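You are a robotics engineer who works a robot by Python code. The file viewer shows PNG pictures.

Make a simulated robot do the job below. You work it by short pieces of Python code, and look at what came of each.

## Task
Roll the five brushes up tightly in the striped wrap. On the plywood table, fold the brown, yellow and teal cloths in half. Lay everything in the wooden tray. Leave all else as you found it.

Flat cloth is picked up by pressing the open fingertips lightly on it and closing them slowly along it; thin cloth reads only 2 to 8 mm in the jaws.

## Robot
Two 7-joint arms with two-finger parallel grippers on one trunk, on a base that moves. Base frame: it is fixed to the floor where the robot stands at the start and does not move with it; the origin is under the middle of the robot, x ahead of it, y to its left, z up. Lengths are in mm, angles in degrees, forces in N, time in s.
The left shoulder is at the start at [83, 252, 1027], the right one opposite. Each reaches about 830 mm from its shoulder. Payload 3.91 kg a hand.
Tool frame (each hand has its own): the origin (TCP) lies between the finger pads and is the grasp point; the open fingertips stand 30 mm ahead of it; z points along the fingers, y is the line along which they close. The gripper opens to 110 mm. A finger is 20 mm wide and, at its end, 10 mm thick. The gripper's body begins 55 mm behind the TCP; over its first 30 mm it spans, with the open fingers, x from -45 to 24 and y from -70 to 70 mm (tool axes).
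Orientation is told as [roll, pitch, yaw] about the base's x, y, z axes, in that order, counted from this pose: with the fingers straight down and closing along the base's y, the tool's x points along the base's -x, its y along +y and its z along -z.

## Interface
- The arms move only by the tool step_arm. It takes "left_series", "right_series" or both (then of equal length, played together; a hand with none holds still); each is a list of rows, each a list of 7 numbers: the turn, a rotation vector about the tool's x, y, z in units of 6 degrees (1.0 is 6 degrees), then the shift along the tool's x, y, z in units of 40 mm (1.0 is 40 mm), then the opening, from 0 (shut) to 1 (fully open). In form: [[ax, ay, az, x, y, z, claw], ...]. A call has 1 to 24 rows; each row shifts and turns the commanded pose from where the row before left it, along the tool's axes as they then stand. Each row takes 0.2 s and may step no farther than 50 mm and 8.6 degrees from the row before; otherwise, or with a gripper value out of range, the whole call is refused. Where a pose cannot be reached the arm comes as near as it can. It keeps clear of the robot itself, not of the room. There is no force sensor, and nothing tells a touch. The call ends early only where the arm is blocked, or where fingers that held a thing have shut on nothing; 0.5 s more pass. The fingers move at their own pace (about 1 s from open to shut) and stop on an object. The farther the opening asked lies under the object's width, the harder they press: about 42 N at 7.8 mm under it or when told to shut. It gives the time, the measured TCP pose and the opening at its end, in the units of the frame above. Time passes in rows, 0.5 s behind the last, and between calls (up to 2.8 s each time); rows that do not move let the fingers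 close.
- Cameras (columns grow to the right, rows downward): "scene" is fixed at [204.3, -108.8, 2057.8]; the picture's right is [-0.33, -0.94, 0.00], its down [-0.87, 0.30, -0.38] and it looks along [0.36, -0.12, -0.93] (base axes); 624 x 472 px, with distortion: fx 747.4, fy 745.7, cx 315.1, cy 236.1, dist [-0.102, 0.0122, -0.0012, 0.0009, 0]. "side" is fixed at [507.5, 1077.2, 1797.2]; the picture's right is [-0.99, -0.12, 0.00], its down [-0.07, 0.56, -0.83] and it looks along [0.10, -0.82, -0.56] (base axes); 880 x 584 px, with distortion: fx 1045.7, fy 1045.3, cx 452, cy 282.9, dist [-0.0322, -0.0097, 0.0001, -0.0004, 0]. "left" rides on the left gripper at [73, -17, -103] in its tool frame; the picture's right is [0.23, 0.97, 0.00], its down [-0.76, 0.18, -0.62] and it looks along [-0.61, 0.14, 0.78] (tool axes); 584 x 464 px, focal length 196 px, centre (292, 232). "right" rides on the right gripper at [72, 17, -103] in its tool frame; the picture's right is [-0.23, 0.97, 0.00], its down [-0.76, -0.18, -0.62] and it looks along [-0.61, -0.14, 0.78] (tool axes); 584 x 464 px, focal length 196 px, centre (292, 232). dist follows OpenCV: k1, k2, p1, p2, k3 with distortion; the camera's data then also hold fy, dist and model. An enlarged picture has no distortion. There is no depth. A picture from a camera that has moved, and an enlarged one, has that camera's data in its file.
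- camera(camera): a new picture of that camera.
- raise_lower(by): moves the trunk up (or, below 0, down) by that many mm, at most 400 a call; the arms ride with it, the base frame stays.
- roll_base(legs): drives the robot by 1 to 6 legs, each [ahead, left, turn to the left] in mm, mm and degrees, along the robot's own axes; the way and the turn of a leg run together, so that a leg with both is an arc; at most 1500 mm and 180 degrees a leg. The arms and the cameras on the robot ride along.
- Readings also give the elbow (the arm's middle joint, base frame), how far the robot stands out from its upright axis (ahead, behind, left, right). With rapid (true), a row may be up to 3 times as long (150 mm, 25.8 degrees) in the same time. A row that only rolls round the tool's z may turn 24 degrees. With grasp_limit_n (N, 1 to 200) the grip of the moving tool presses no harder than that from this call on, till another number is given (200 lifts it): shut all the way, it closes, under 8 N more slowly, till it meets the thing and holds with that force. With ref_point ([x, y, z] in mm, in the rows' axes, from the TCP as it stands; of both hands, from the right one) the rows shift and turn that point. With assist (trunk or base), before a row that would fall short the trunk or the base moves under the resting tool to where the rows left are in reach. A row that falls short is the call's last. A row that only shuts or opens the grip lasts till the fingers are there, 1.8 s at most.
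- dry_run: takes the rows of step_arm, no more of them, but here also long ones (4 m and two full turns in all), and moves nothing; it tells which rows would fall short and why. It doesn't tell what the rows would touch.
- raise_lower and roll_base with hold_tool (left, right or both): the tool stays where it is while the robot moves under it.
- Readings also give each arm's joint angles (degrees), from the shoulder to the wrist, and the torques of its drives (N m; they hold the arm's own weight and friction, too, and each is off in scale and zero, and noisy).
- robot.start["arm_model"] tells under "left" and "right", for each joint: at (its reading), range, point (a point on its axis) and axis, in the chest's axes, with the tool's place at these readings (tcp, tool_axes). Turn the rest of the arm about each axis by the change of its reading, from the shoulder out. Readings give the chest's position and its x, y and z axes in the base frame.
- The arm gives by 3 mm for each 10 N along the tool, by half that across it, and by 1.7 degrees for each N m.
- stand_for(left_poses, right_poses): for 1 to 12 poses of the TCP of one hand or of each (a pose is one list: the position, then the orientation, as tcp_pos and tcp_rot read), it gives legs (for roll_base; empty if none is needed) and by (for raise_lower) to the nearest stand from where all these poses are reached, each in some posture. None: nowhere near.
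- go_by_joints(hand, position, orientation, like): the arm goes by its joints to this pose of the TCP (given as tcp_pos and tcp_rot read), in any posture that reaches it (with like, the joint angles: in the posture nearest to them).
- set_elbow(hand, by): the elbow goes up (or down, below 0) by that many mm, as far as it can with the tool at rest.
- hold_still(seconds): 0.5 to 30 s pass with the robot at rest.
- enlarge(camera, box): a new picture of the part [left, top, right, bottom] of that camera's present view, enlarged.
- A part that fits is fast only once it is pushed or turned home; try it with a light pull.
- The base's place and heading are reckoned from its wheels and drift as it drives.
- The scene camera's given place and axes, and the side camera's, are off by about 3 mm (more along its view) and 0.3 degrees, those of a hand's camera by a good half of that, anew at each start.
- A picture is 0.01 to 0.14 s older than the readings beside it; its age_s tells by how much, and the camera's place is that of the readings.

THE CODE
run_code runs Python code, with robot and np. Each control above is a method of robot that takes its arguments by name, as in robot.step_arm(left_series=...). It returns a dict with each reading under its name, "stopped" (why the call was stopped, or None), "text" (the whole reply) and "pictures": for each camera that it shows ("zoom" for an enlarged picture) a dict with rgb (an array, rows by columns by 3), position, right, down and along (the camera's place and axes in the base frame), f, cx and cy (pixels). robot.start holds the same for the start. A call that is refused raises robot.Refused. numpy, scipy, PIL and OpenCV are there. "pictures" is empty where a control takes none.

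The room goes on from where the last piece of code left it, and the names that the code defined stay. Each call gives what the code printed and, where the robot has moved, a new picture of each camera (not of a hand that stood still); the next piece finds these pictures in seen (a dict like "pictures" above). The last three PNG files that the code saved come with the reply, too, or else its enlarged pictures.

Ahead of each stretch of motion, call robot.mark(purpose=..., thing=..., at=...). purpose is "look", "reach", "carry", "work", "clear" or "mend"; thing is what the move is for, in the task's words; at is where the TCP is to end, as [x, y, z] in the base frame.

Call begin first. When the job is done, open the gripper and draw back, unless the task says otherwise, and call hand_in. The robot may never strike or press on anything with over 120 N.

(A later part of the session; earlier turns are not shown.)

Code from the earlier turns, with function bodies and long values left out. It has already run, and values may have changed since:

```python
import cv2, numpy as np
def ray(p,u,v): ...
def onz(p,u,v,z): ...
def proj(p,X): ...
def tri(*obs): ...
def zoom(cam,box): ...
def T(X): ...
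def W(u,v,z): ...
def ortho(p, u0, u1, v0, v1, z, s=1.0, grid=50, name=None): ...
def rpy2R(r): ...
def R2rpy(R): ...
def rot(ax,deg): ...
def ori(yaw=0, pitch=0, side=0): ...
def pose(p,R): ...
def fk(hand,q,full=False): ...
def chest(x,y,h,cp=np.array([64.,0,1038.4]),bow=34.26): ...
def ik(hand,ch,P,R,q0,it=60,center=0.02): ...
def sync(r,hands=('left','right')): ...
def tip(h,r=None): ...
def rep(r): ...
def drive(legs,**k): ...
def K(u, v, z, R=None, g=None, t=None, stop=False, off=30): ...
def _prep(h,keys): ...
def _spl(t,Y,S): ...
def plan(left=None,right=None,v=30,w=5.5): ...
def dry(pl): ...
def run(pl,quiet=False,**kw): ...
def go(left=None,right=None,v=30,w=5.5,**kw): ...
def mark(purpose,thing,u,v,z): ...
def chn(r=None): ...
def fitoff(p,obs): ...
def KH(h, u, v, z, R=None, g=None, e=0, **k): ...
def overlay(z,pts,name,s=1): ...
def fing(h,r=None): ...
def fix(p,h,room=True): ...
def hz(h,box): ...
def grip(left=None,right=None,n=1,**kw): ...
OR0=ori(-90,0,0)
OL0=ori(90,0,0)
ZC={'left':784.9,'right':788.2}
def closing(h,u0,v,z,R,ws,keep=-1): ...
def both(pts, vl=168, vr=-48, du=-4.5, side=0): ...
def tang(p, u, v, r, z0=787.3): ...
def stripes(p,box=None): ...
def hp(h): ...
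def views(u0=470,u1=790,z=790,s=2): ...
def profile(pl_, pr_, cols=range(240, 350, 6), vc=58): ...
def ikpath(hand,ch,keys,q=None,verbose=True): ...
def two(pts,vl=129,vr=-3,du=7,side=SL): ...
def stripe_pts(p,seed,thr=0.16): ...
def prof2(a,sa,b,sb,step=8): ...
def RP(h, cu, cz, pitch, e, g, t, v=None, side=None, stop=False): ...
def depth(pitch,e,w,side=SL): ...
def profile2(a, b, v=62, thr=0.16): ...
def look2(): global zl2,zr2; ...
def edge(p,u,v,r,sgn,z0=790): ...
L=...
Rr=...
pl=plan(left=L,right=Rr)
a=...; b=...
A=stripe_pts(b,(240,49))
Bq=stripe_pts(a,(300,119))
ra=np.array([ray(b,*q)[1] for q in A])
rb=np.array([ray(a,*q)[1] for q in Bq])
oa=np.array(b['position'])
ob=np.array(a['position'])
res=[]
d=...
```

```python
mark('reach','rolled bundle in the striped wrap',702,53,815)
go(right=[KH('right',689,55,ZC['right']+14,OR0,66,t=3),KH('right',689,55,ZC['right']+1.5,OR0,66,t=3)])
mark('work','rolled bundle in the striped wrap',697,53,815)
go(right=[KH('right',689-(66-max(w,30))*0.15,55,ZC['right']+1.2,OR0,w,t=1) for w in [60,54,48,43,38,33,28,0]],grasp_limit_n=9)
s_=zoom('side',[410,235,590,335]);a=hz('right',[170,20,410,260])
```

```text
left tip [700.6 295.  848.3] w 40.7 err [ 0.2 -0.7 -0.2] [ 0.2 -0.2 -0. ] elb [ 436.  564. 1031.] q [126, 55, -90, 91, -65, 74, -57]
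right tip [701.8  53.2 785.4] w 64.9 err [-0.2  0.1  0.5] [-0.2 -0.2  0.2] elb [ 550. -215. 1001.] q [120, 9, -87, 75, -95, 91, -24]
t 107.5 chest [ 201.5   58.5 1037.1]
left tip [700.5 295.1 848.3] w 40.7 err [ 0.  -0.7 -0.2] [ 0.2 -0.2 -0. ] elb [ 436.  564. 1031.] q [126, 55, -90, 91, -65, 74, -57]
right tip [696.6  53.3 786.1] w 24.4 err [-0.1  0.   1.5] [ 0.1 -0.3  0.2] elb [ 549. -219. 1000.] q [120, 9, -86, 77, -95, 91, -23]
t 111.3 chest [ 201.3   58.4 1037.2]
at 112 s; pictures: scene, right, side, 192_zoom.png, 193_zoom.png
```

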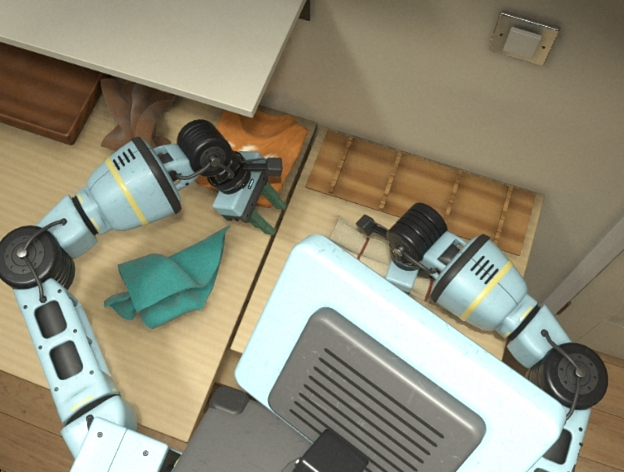

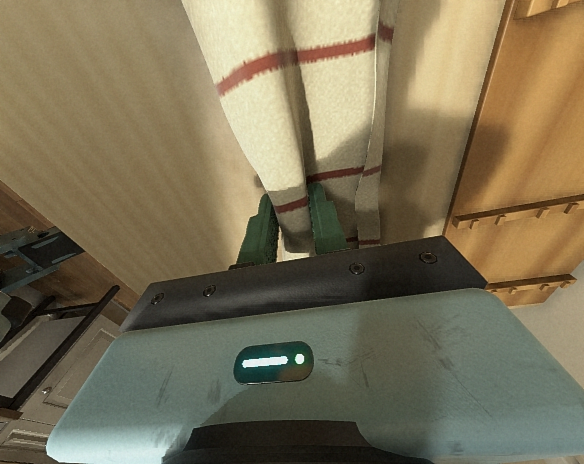

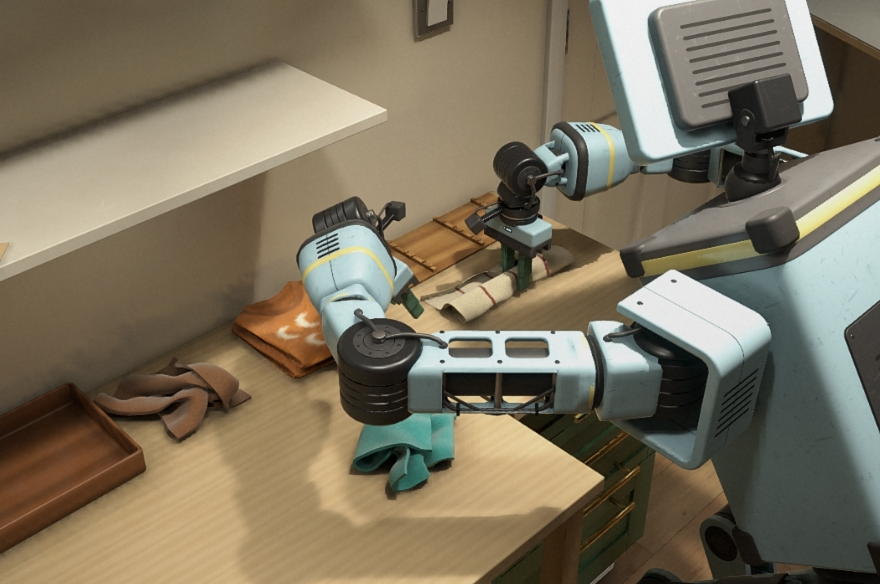

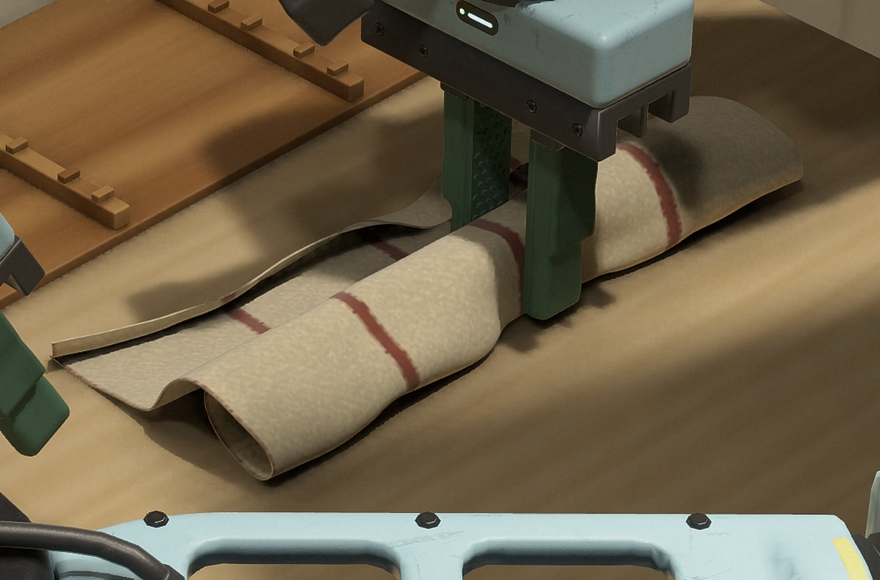

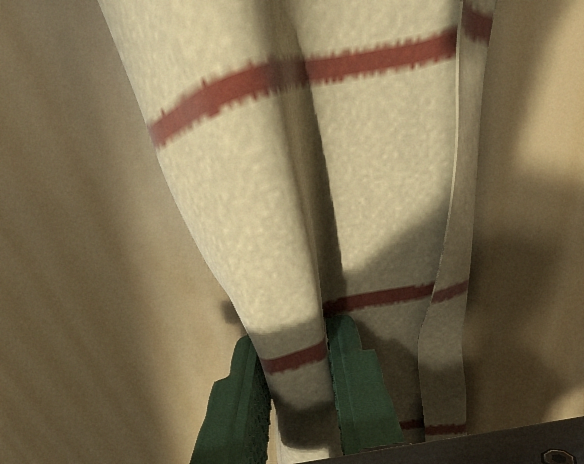

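```python
mark('work','rolled bundle in the striped wrap',660,53,885)
go(right=[KH('right',683,55,ZC['right']+12,OR0,0,t=3),KH('right',668,55,ZC['right']+45,OR0,0,t=3),KH('right',645,55,ZC['right']+72,OR0,0,t=4)])
s_=zoom('side',[410,190,620,335]);b=hz('left',[170,0,450,200])
```

```text
left tip [700.7 295.1 848.1] w 40.7 err [ 0.2 -0.7 -0.4] [ 0.2 -0.2 -0. ] elb [ 436.  564. 1031.] q [126, 55, -90, 91, -65, 74, -57]
right tip [657.5  53.  855.4] w 23.9 err [-0.3 -0.2 -0. ] [-0.   0.1  0.1] elb [ 549. -233. 1033.] q [125, 12, -82, 87, -90, 98, -15]
t 114.0 chest [ 201.6   58.5 1037.1]
at 115 s; pictures: scene, right, side, 196_zoom.png, 197_zoom.png
```

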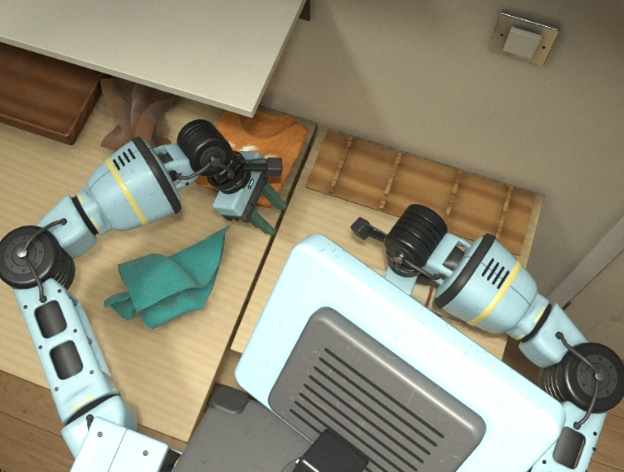

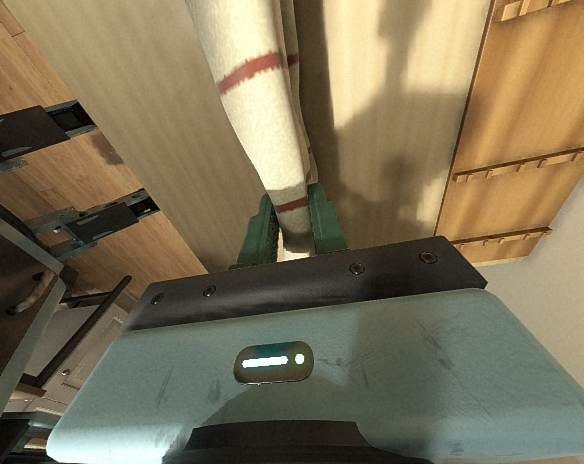

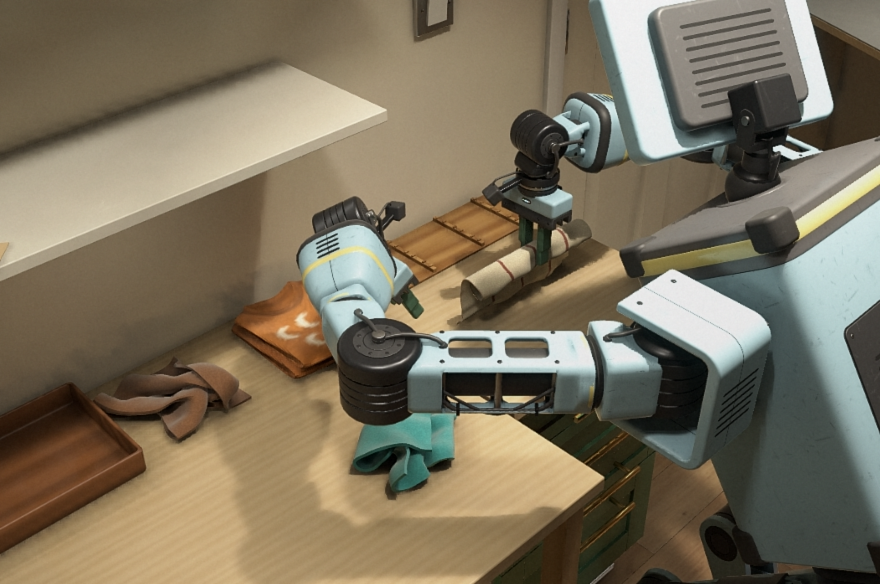

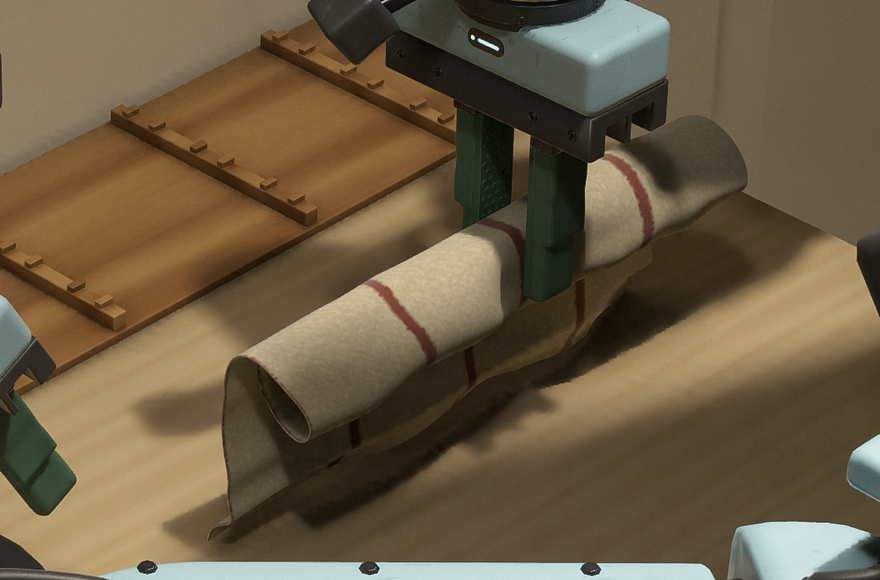

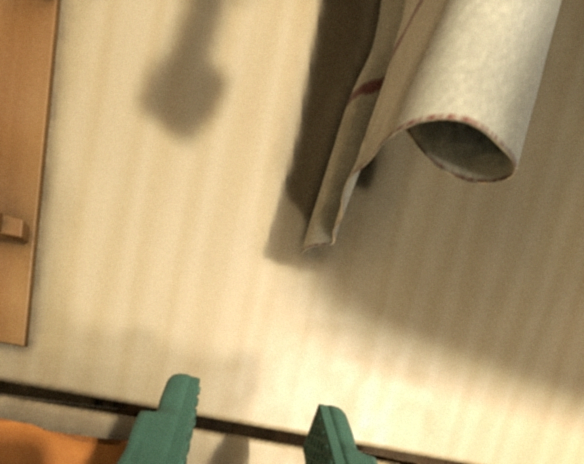

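```python
pl=plan(right=[KH('right',u,55,ZC['right']+z,ori(-90,p,0),0,t=t) for u,z,p,t in [(660,54,8,3),(688,36,20,3),(716,23,31,3),(732,16,35,3)]])
d=dry(pl)
if 'every row' in d['text']:
    mark('work','striped wrap',728,53,824);run(pl)
    s_=zoom('side',[400,200,610,335]);b=hz('left',[170,0,450,200])
```

```text
dry 12 rows: every row is in reach
left tip [700.7 295.1 848.2] w 40.7 err [ 0.2 -0.7 -0.3] [ 0.2 -0.2 -0. ] elb [ 436.  564. 1031.] q [126, 55, -90, 91, -65, 74, -57]
right tip [745.   53.2 799.7] w 23.7 err [ 0.1 -0.   0.3] [-0.   0.1  0.2] elb [ 547. -246. 1009.] q [122, 14, -95, 96, -128, 81, -4]
t 117.4 chest [ 201.6   58.5 1037.1]
at 118 s; pictures: scene, right, side, 201_zoom.png, 202_zoom.png
```

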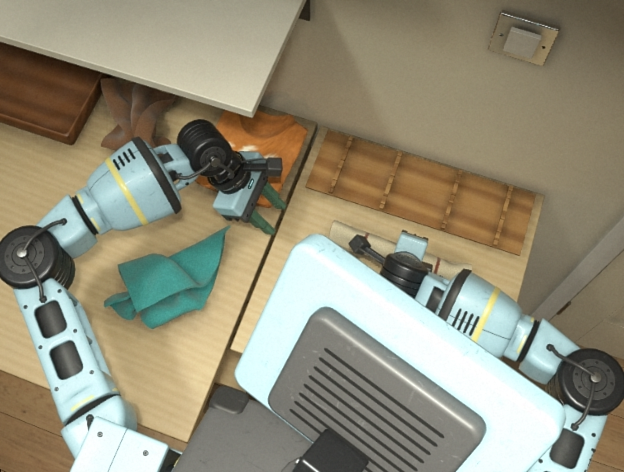

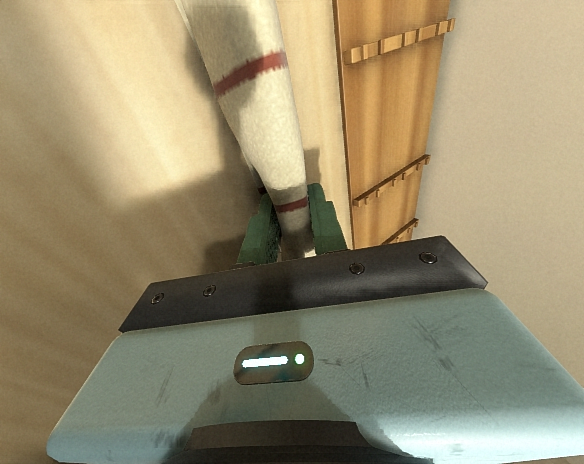

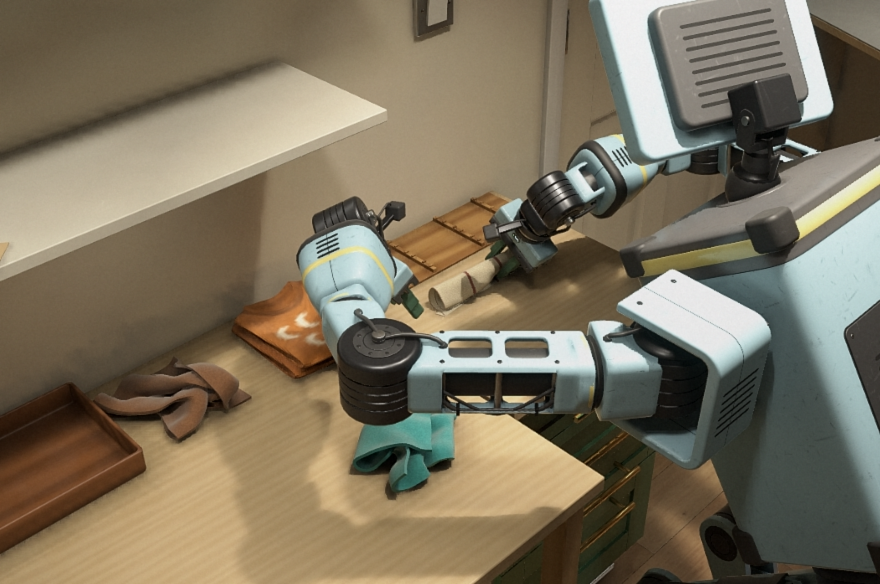

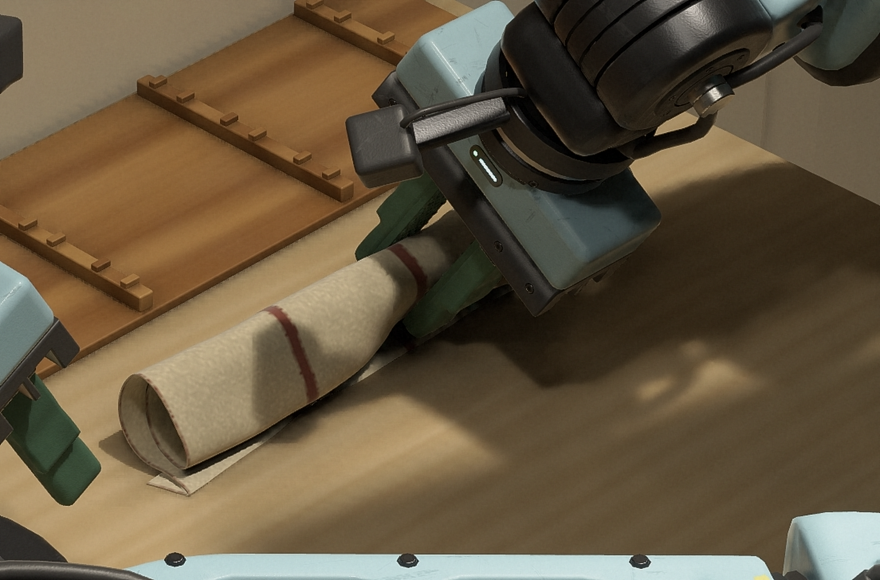

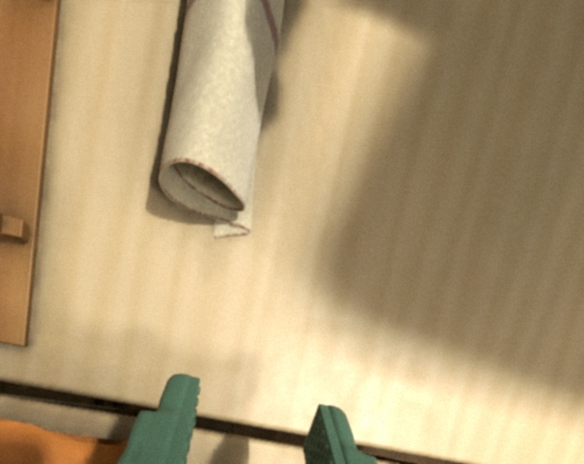

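```python
O35=ori(-90,35,0)
pl=plan(right=[KH('right',732,55,ZC['right']+15.5,O35,26,t=1),KH('right',730,55,ZC['right']+18,O35,34,t=2),KH('right',724,55,ZC['right']+21.5,O35,46,t=2),KH('right',706,55,ZC['right']+30,ori(-90,28,0),62,t=3),KH('right',700,55,ZC['right']+46,ori(-90,10,0),66,t=3)])
d=dry(pl)
if 'every row' in d['text']:
    mark('clear','rolled wrap',708,53,860);run(pl)
    s_=zoom('side',[400,200,610,335]);b=hz('left',[170,0,450,200]);a=hz('right',[170,0,440,260])
```

```text
dry 11 rows: every row is in reach
left tip [700.6 294.9 848.3] w 40.7 err [ 0.1 -0.9 -0.2] [ 0.2 -0.2 -0. ] elb [ 436.  564. 1031.] q [126, 55, -90, 91, -65, 74, -57]
right tip [711.9  53.5 830. ] w 66.5 err [-1.   0.4  0.6] [-0.1 -0.1 -0.1] elb [ 550. -228. 1025.] q [124, 11, -86, 83, -101, 91, -18]
t 123.3 chest [ 201.4   58.4 1037.1]
at 123 s; pictures: scene, right, side, 206_zoom.png, 207_zoom.png, 208_zoom.png
```

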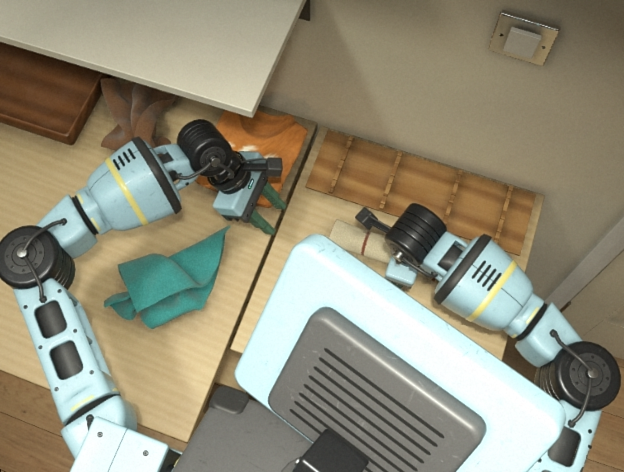

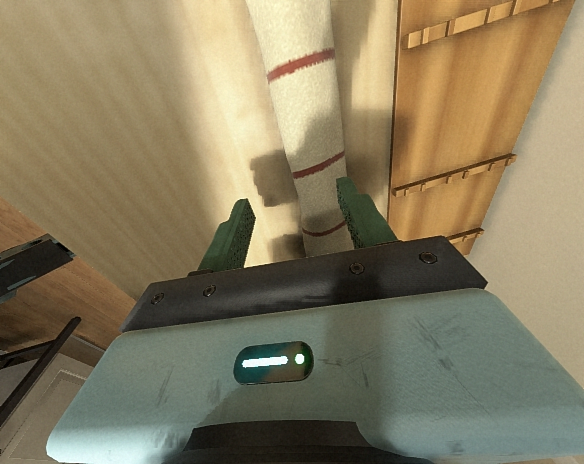

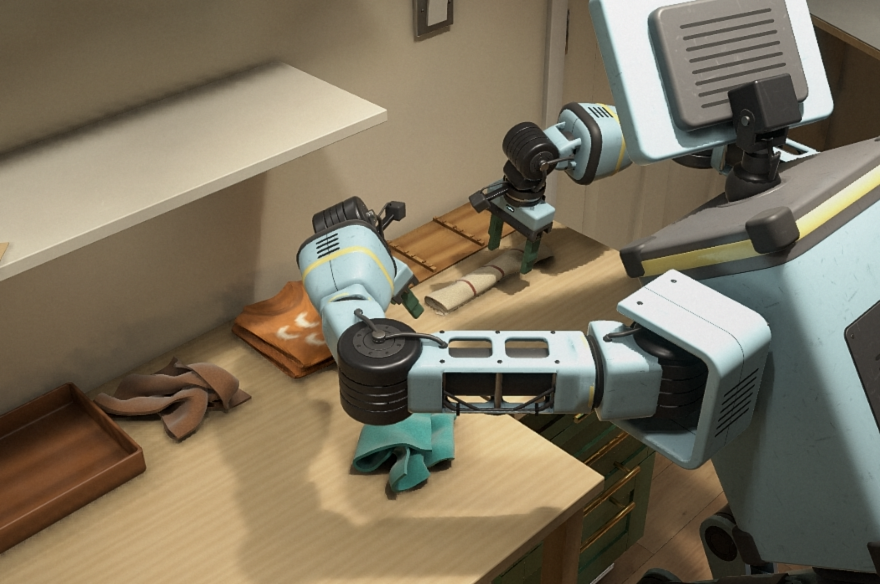

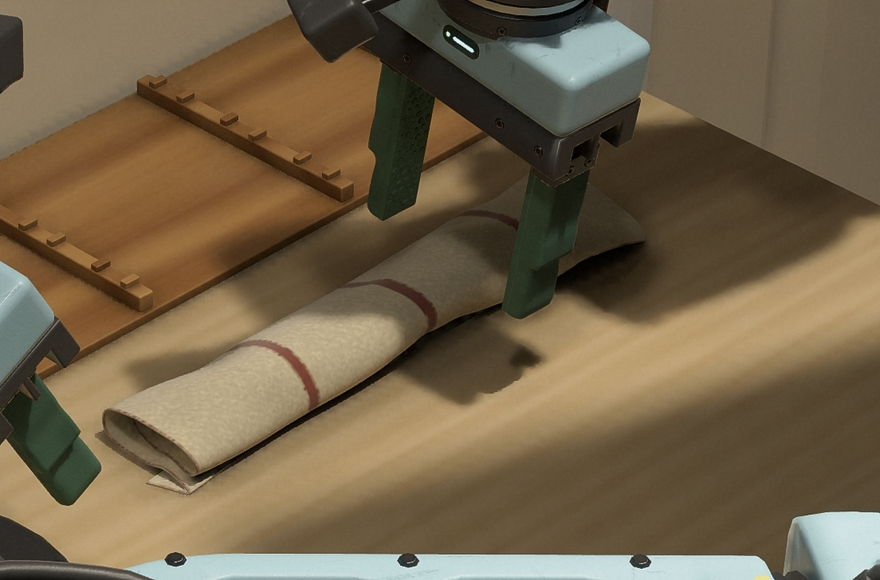

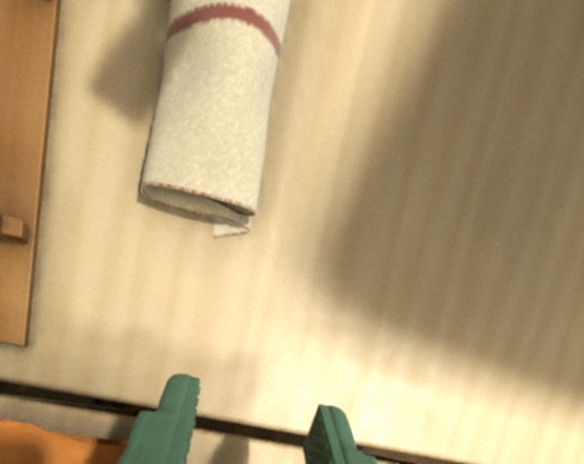

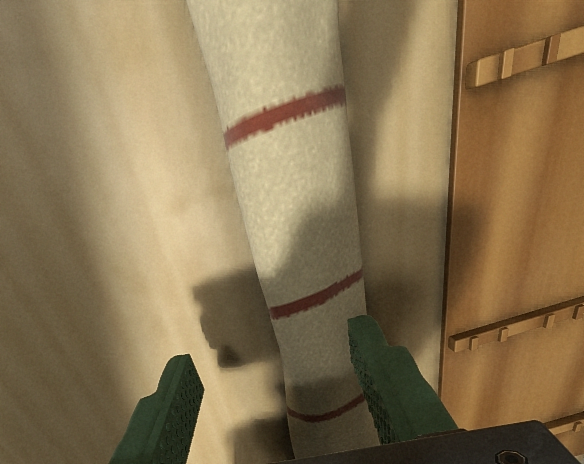

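```python
print('front',[edge(a,*q,13,-1,787) for q in [(187,5),(225,142),(272,314),(287,410),(293,455)]])
print('rear',[edge(a,*q,13,1,787) for q in [(338,5),(345,95),(362,273),(368,395)]])
print('L front',[edge(b,*q,12,-1,785) for q in [(281,48),(256,210)]],'rear',[edge(b,*q,12,1,785) for q in [(167,35),(141,190)]])
def stereo(a,sa,b,sb,step=8):
    A=stripe_pts(a,sa);Bq=stripe_pts(b,sb)
    ra=np.array([ray(a,*q)[1] for q in A]);rb=np.array([ray(b,*q)[1] for q in Bq]);oa=np.array(a['position']);ob=np.array(b['position']);res=[]
    for d in ra[::step]:
        n=np.cross(d,ob-oa);n/=np.linalg.norm(n);e=abs(rb@n);j=e.argmin()
        t=np.linalg.lstsq(np.array([d,-rb[j]]).T,ob-oa,rcond=None)[0];res.append(T(oa+d*t[0]))
    return np.array(res).T
print(stereo(b,(222,12),a,(285,113)))
e1=zoom('side',[418,283,463,318]);e2=hz('left',[225,60,315,125]);e3=zoom('scene',[325,210,485,310])
```

```text
front [(704.2, 166), (705.5, 130), (707.6, 60), (702.8, -1), (699.1, -39)]
rear [(752.2, 156), (752.3, 133), (754.1, 66), (752.7, -8)]
L front [(709.3, 128), (707.1, 195)] rear [(758.1, 137), (759.4, 200)]
[[756.6 752.8 749.1 745.7 742.4 739.1 735.8 732.6 729.3 726.1 722.8 719.3 715.6]
 [132.7 132.9 133.6 133.5 133.2 133.1 133.3 133.2 133.4 133.2 133.  132.7 132.4]
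 [796.5 800.1 803.6 806.5 808.2 809.8 811.3 812.2 813.2 813.3 813.1 811.4 808.7]]
at 123 s; pictures: 210_zoom.png, 211_zoom.png, 212_zoom.png
```

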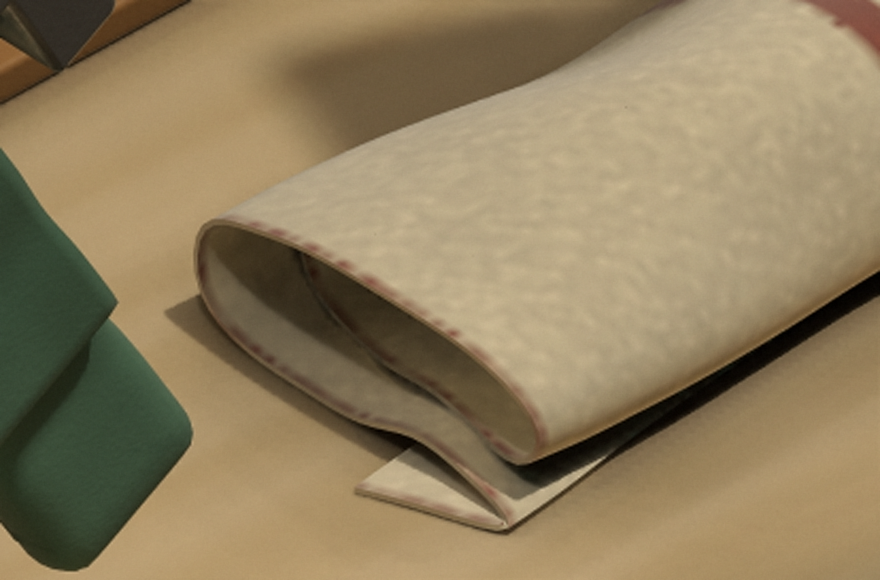

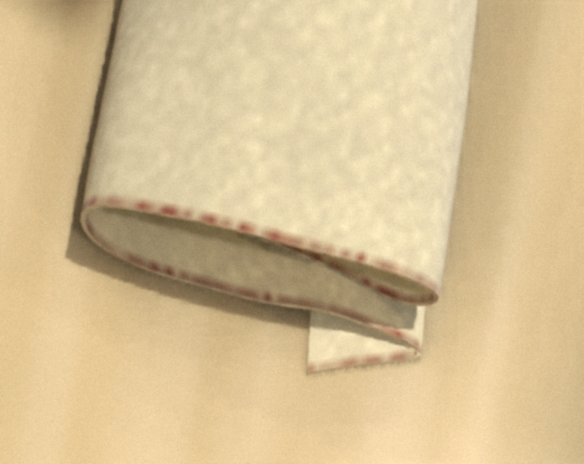

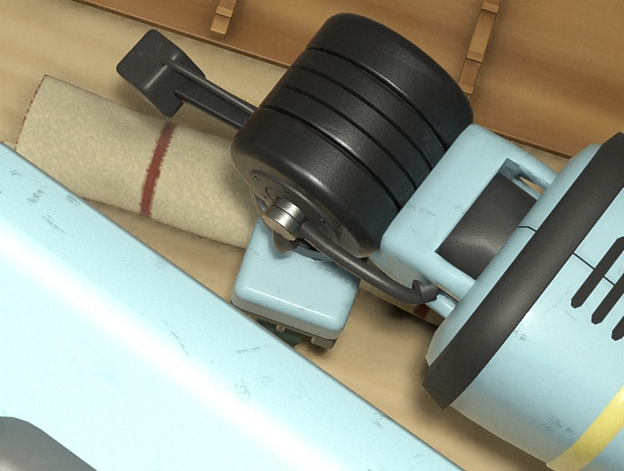

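```python
pl=plan(right=[KH('right',732,55,ZC['right']+36,ori(-90,2,0),78,t=3),KH('right',738,55,ZC['right']+7,OR0,78,t=4,stop=True),KH('right',784,55,ZC['right']+7,OR0,78,t=9)])
d=dry(pl)
if 'every row' in d['text']:
    mark('work','rolled wrap',797,53,820);run(pl)
    s_=zoom('side',[390,200,600,335]);b=hz('left',[150,0,350,160]);a=hz('right',[140,0,410,260])
```

```text
dry 16 rows: every row is in reach
left tip [700.7 295.1 848.2] w 40.7 err [ 0.2 -0.7 -0.3] [ 0.2 -0.2 -0. ] elb [ 436.  564. 1031.] q [126, 55, -90, 91, -65, 74, -57]
right tip [795.5  53.9 791.4] w 78.4 err [-1.4  0.8  1. ] [-0.2 -0.1  0.3] elb [ 544. -125. 1012.] q [122, -7, -86, 34, -96, 90, -49]
t 126.8 chest [ 201.5   58.6 1037.1]
at 128 s; pictures: scene, right, side, 215_zoom.png, 216_zoom.png, 217_zoom.png
```

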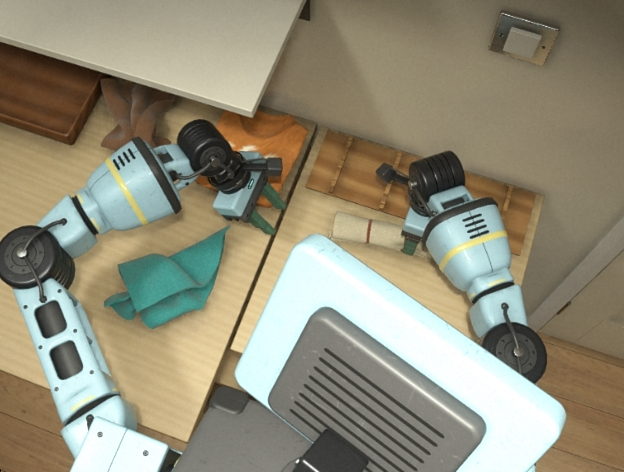

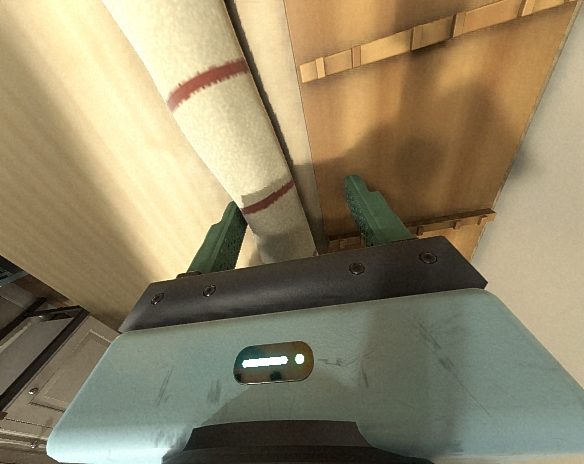

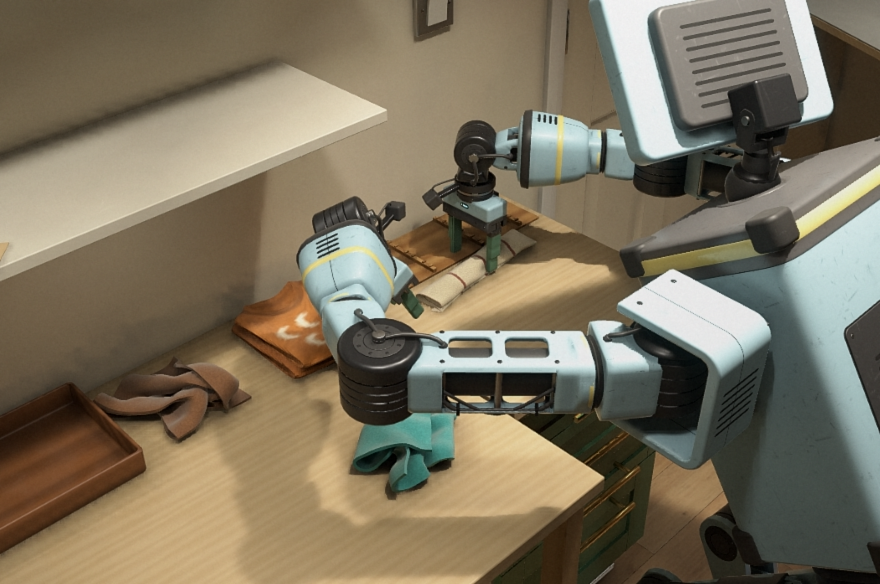

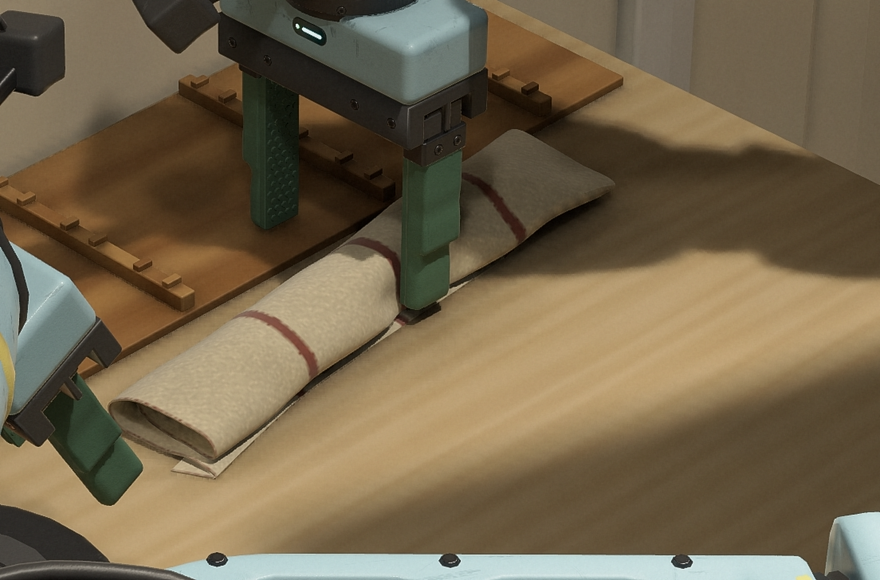

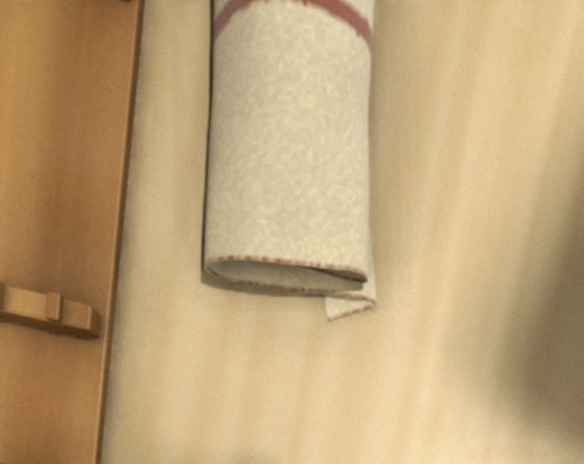

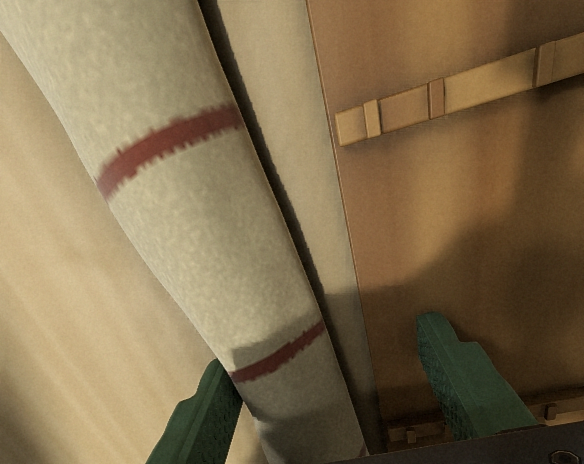

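```python
print('front',[edge(a,*q,13,-1,787) for q in [(2,35),(100,192),(231,378)]],'rear',[edge(a,*q,13,1,787) for q in [(200,5),(243,118),(322,325),(362,450)]])
mark('mend','rolled wrap',765,53,815)
go(right=[KH('right',768,55,ZC['right']+7,OR0,64,t=3),KH('right',752,55,ZC['right']+6,OR0,56,t=3),KH('right',752,55,ZC['right']+1.2,OR0,56,t=2,stop=True)]+[KH('right',752,55,ZC['right']+1.0,OR0,w,t=1) for w in [50,44,39,34,29,0]],grasp_limit_n=9)
s_=zoom('side',[390,200,600,335]);b=hz('left',[150,0,350,160])
```

```text
front [(727.4, 164), (730.9, 129), (744.0, 56)] rear [(776.0, 158), (778.6, 136), (786.4, 71), (791.1, 0)]
left tip [700.5 295.1 848.3] w 40.7 err [ 0.  -0.7 -0.2] [ 0.2 -0.2 -0. ] elb [ 436.  564. 1031.] q [126, 55, -90, 91, -65, 74, -57]
right tip [764.9  53.6 785.9] w 28.5 err [-0.1  0.4  1.5] [-0.  -0.3 -0.1] elb [ 550. -169. 1004.] q [120, 1, -86, 53, -96, 91, -38]
t 137.3 chest [ 201.3   58.4 1037.2]
at 137 s; pictures: scene, right, side, 220_zoom.png, 221_zoom.png
```

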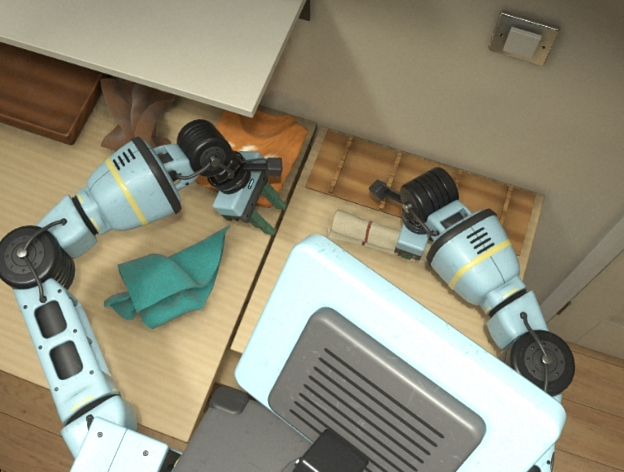

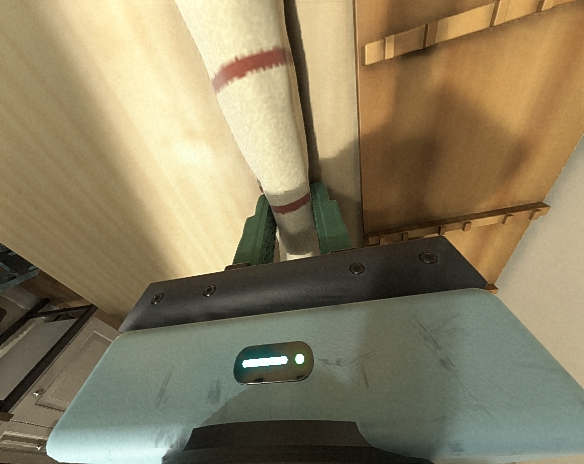

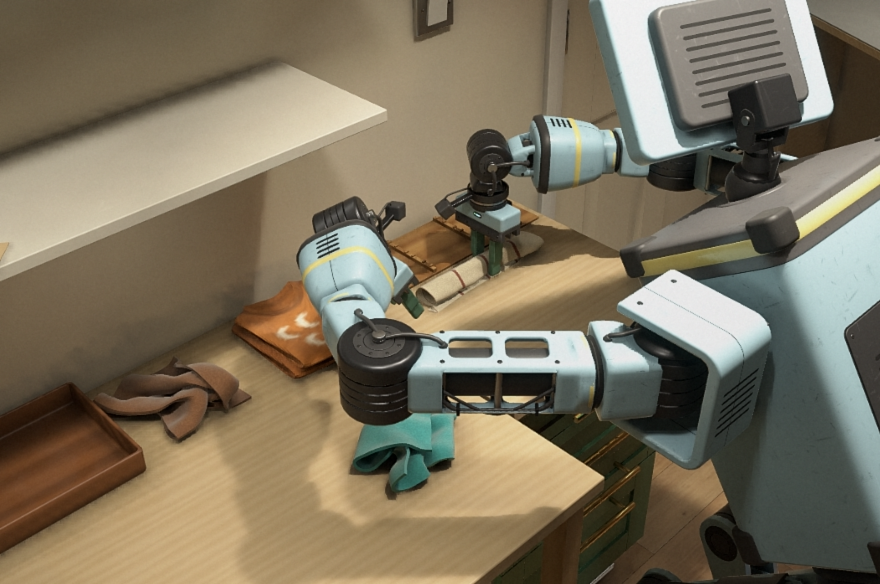

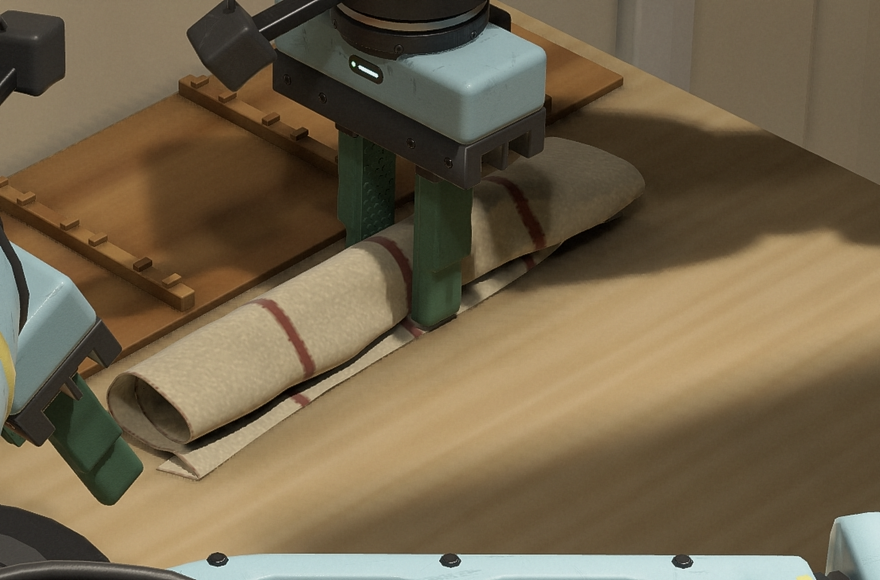

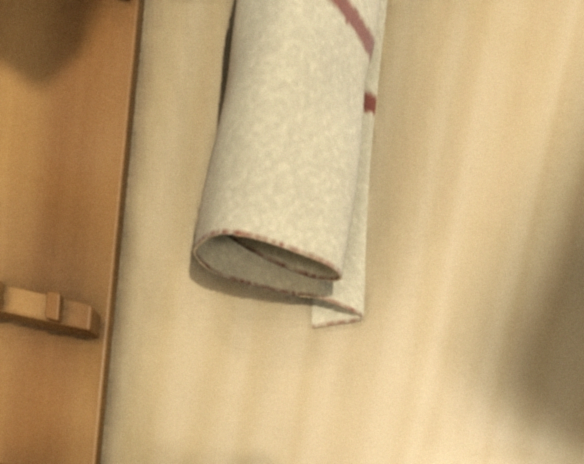

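```python
O22=ori(-90,22,0)
pl=plan(right=[KH('right',755,55,ZC['right']+14,ori(-90,8,0),0,t=3),KH('right',772,55,ZC['right']+26,O22,0,t=4),KH('right',812,55,ZC['right']+27,O22,0,t=5)])
d=dry(pl)
if 'every row' in d['text']:
    mark('mend','rolled wrap',814,53,838);run(pl)
    s_=zoom('side',[375,185,585,320]);b=hz('left',[120,0,320,160])
```

```text
dry 12 rows: every row is in reach
left tip [700.7 295.  848.2] w 40.7 err [ 0.2 -0.8 -0.3] [ 0.2 -0.2 -0. ] elb [ 436.  564. 1032.] q [126, 55, -90, 91, -65, 74, -57]
right tip [824.7  53.  810.7] w 21.6 err [-0.3 -0.2  0.3] [ 0.  -0.1  0. ] elb [ 552. -190. 1021.] q [123, 4, -91, 62, -110, 77, -30]
t 140.3 chest [ 201.4   58.5 1037.8]
at 140 s; pictures: scene, right, side, 225_zoom.png, 226_zoom.png
```

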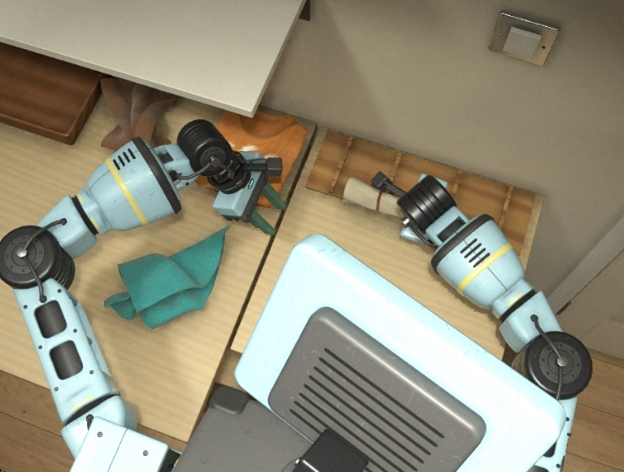

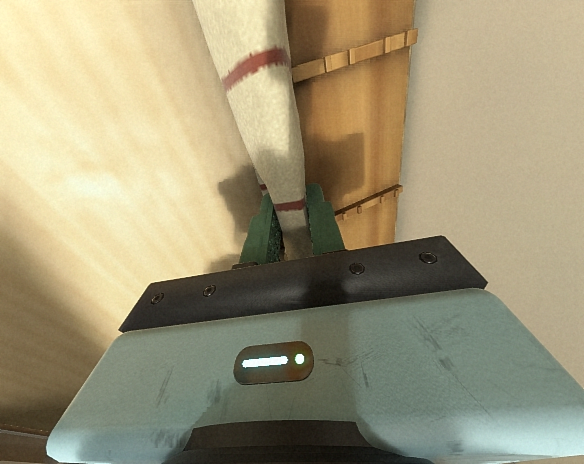

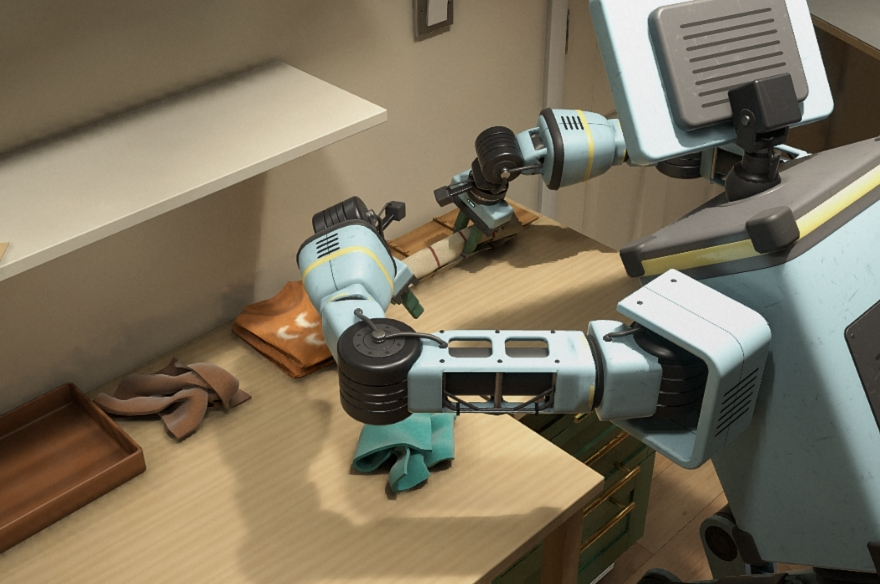

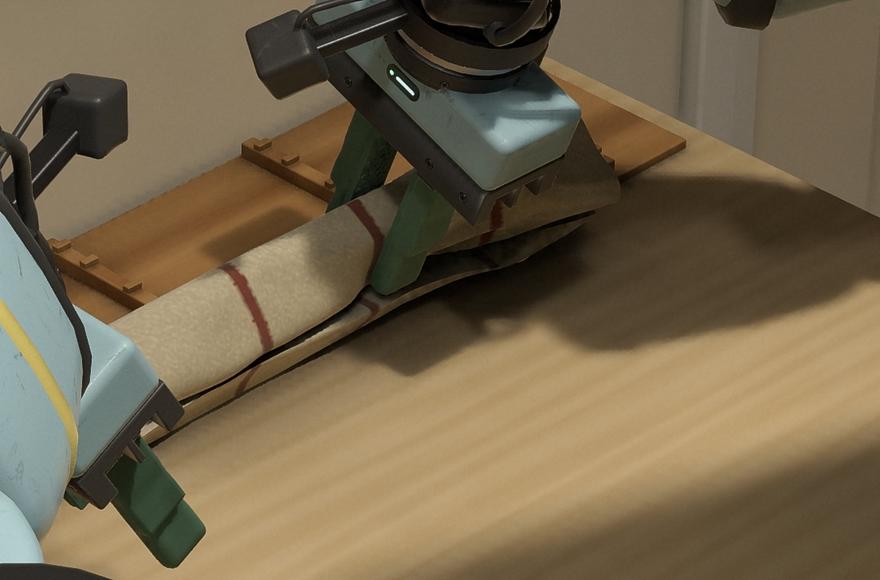

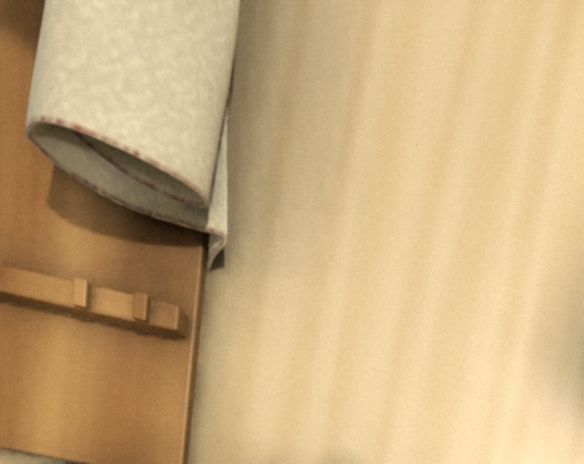

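```python
pl=plan(right=[KH('right',842,55,ZC['right']+25,O22,0,t=6)])
d=dry(pl)
if 'every row' in d['text']:
    mark('mend','rolled wrap',844,53,836);run(pl)
    s_=zoom('side',[375,185,585,320]);b=hz('left',[100,0,300,160])
```

```text
dry 6 rows: every row is in reach
left tip [700.6 295.  848.2] w 40.7 err [ 0.2 -0.7 -0.3] [ 0.2 -0.2 -0. ] elb [ 436.  564. 1032.] q [126, 55, -90, 91, -65, 74, -57]
right tip [854.   52.8 809. ] w 21.6 err [-0.9 -0.4  0.6] [ 0.  -0.1  0. ] elb [ 551. -162. 1018.] q [123, 0, -90, 49, -108, 75, -38]
t 142.0 chest [ 201.4   58.5 1037.8]
at 142 s; pictures: scene, right, side, 230_zoom.png, 231_zoom.png
```

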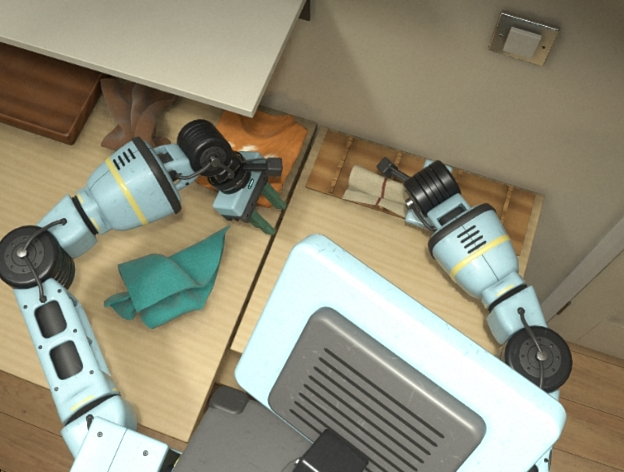

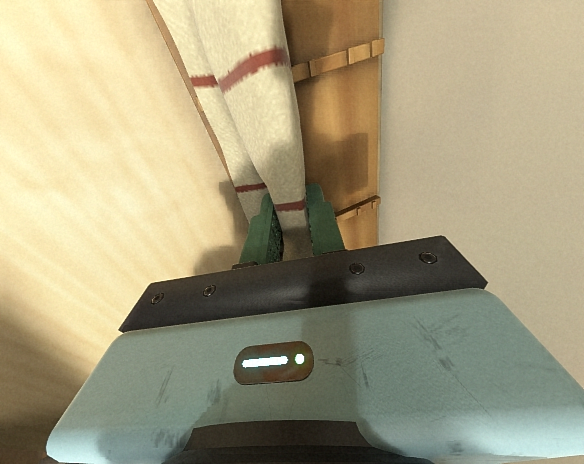

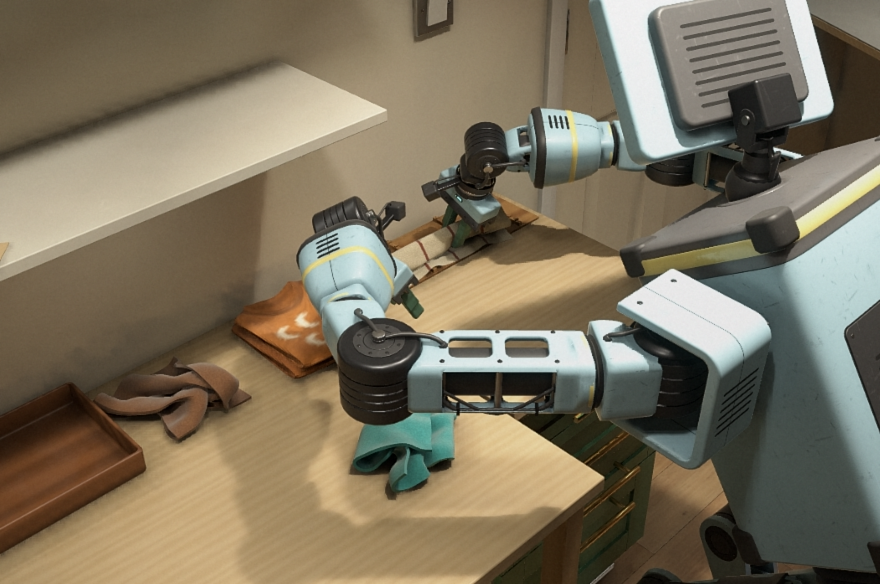

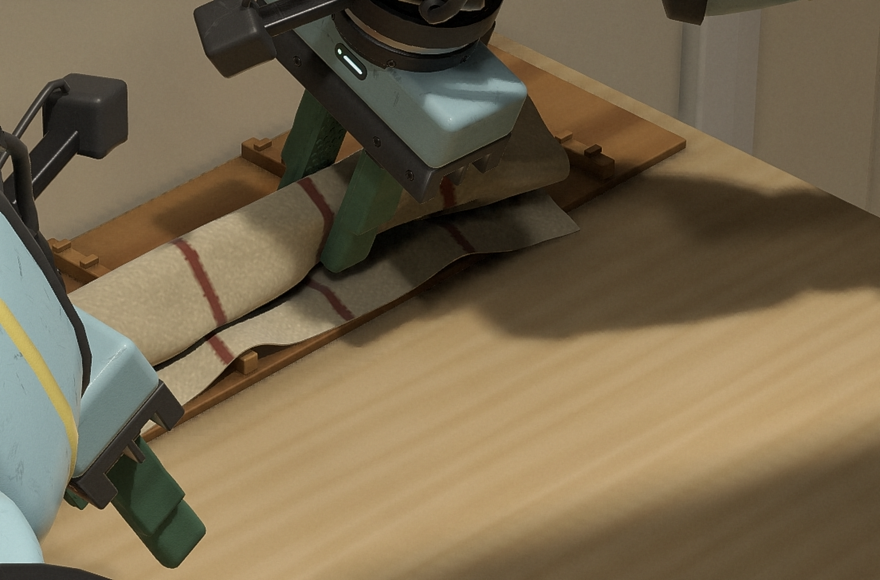

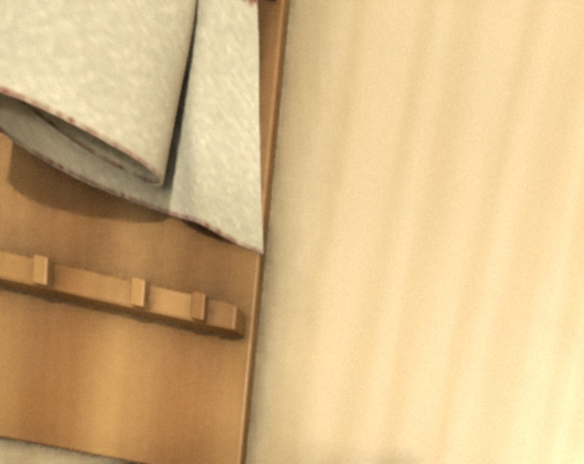

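```python
pl=plan(right=[KH('right',836,55,ZC['right']+62,O22,0,t=3),KH('right',750,55,ZC['right']+82,O22,0,t=4),KH('right',590,55,ZC['right']+74,ori(-90,15,0),0,t=7)])
d=dry(pl)
if 'every row' in d['text']:
    mark('work','rolled wrap',595,53,887);run(pl)
    s_=zoom('side',[440,215,650,350]);b=hz('left',[250,0,480,190])
```

```text
dry 14 rows: every row is in reach
left tip [700.7 295.1 848.2] w 40.7 err [ 0.2 -0.7 -0.3] [ 0.2 -0.2 -0. ] elb [ 436.  564. 1032.] q [126, 55, -90, 91, -65, 74, -57]
right tip [602.6  53.5 858.1] w 20.5 err [-0.4  0.2  0.7] [ 0.2 -0.1 -0.2] elb [ 545. -255. 1047.] q [127, 16, -85, 111, -100, 95, 5]
t 145.2 chest [ 201.5   58.5 1037.8]
at 145 s; pictures: scene, right, side, 235_zoom.png, 236_zoom.png
```

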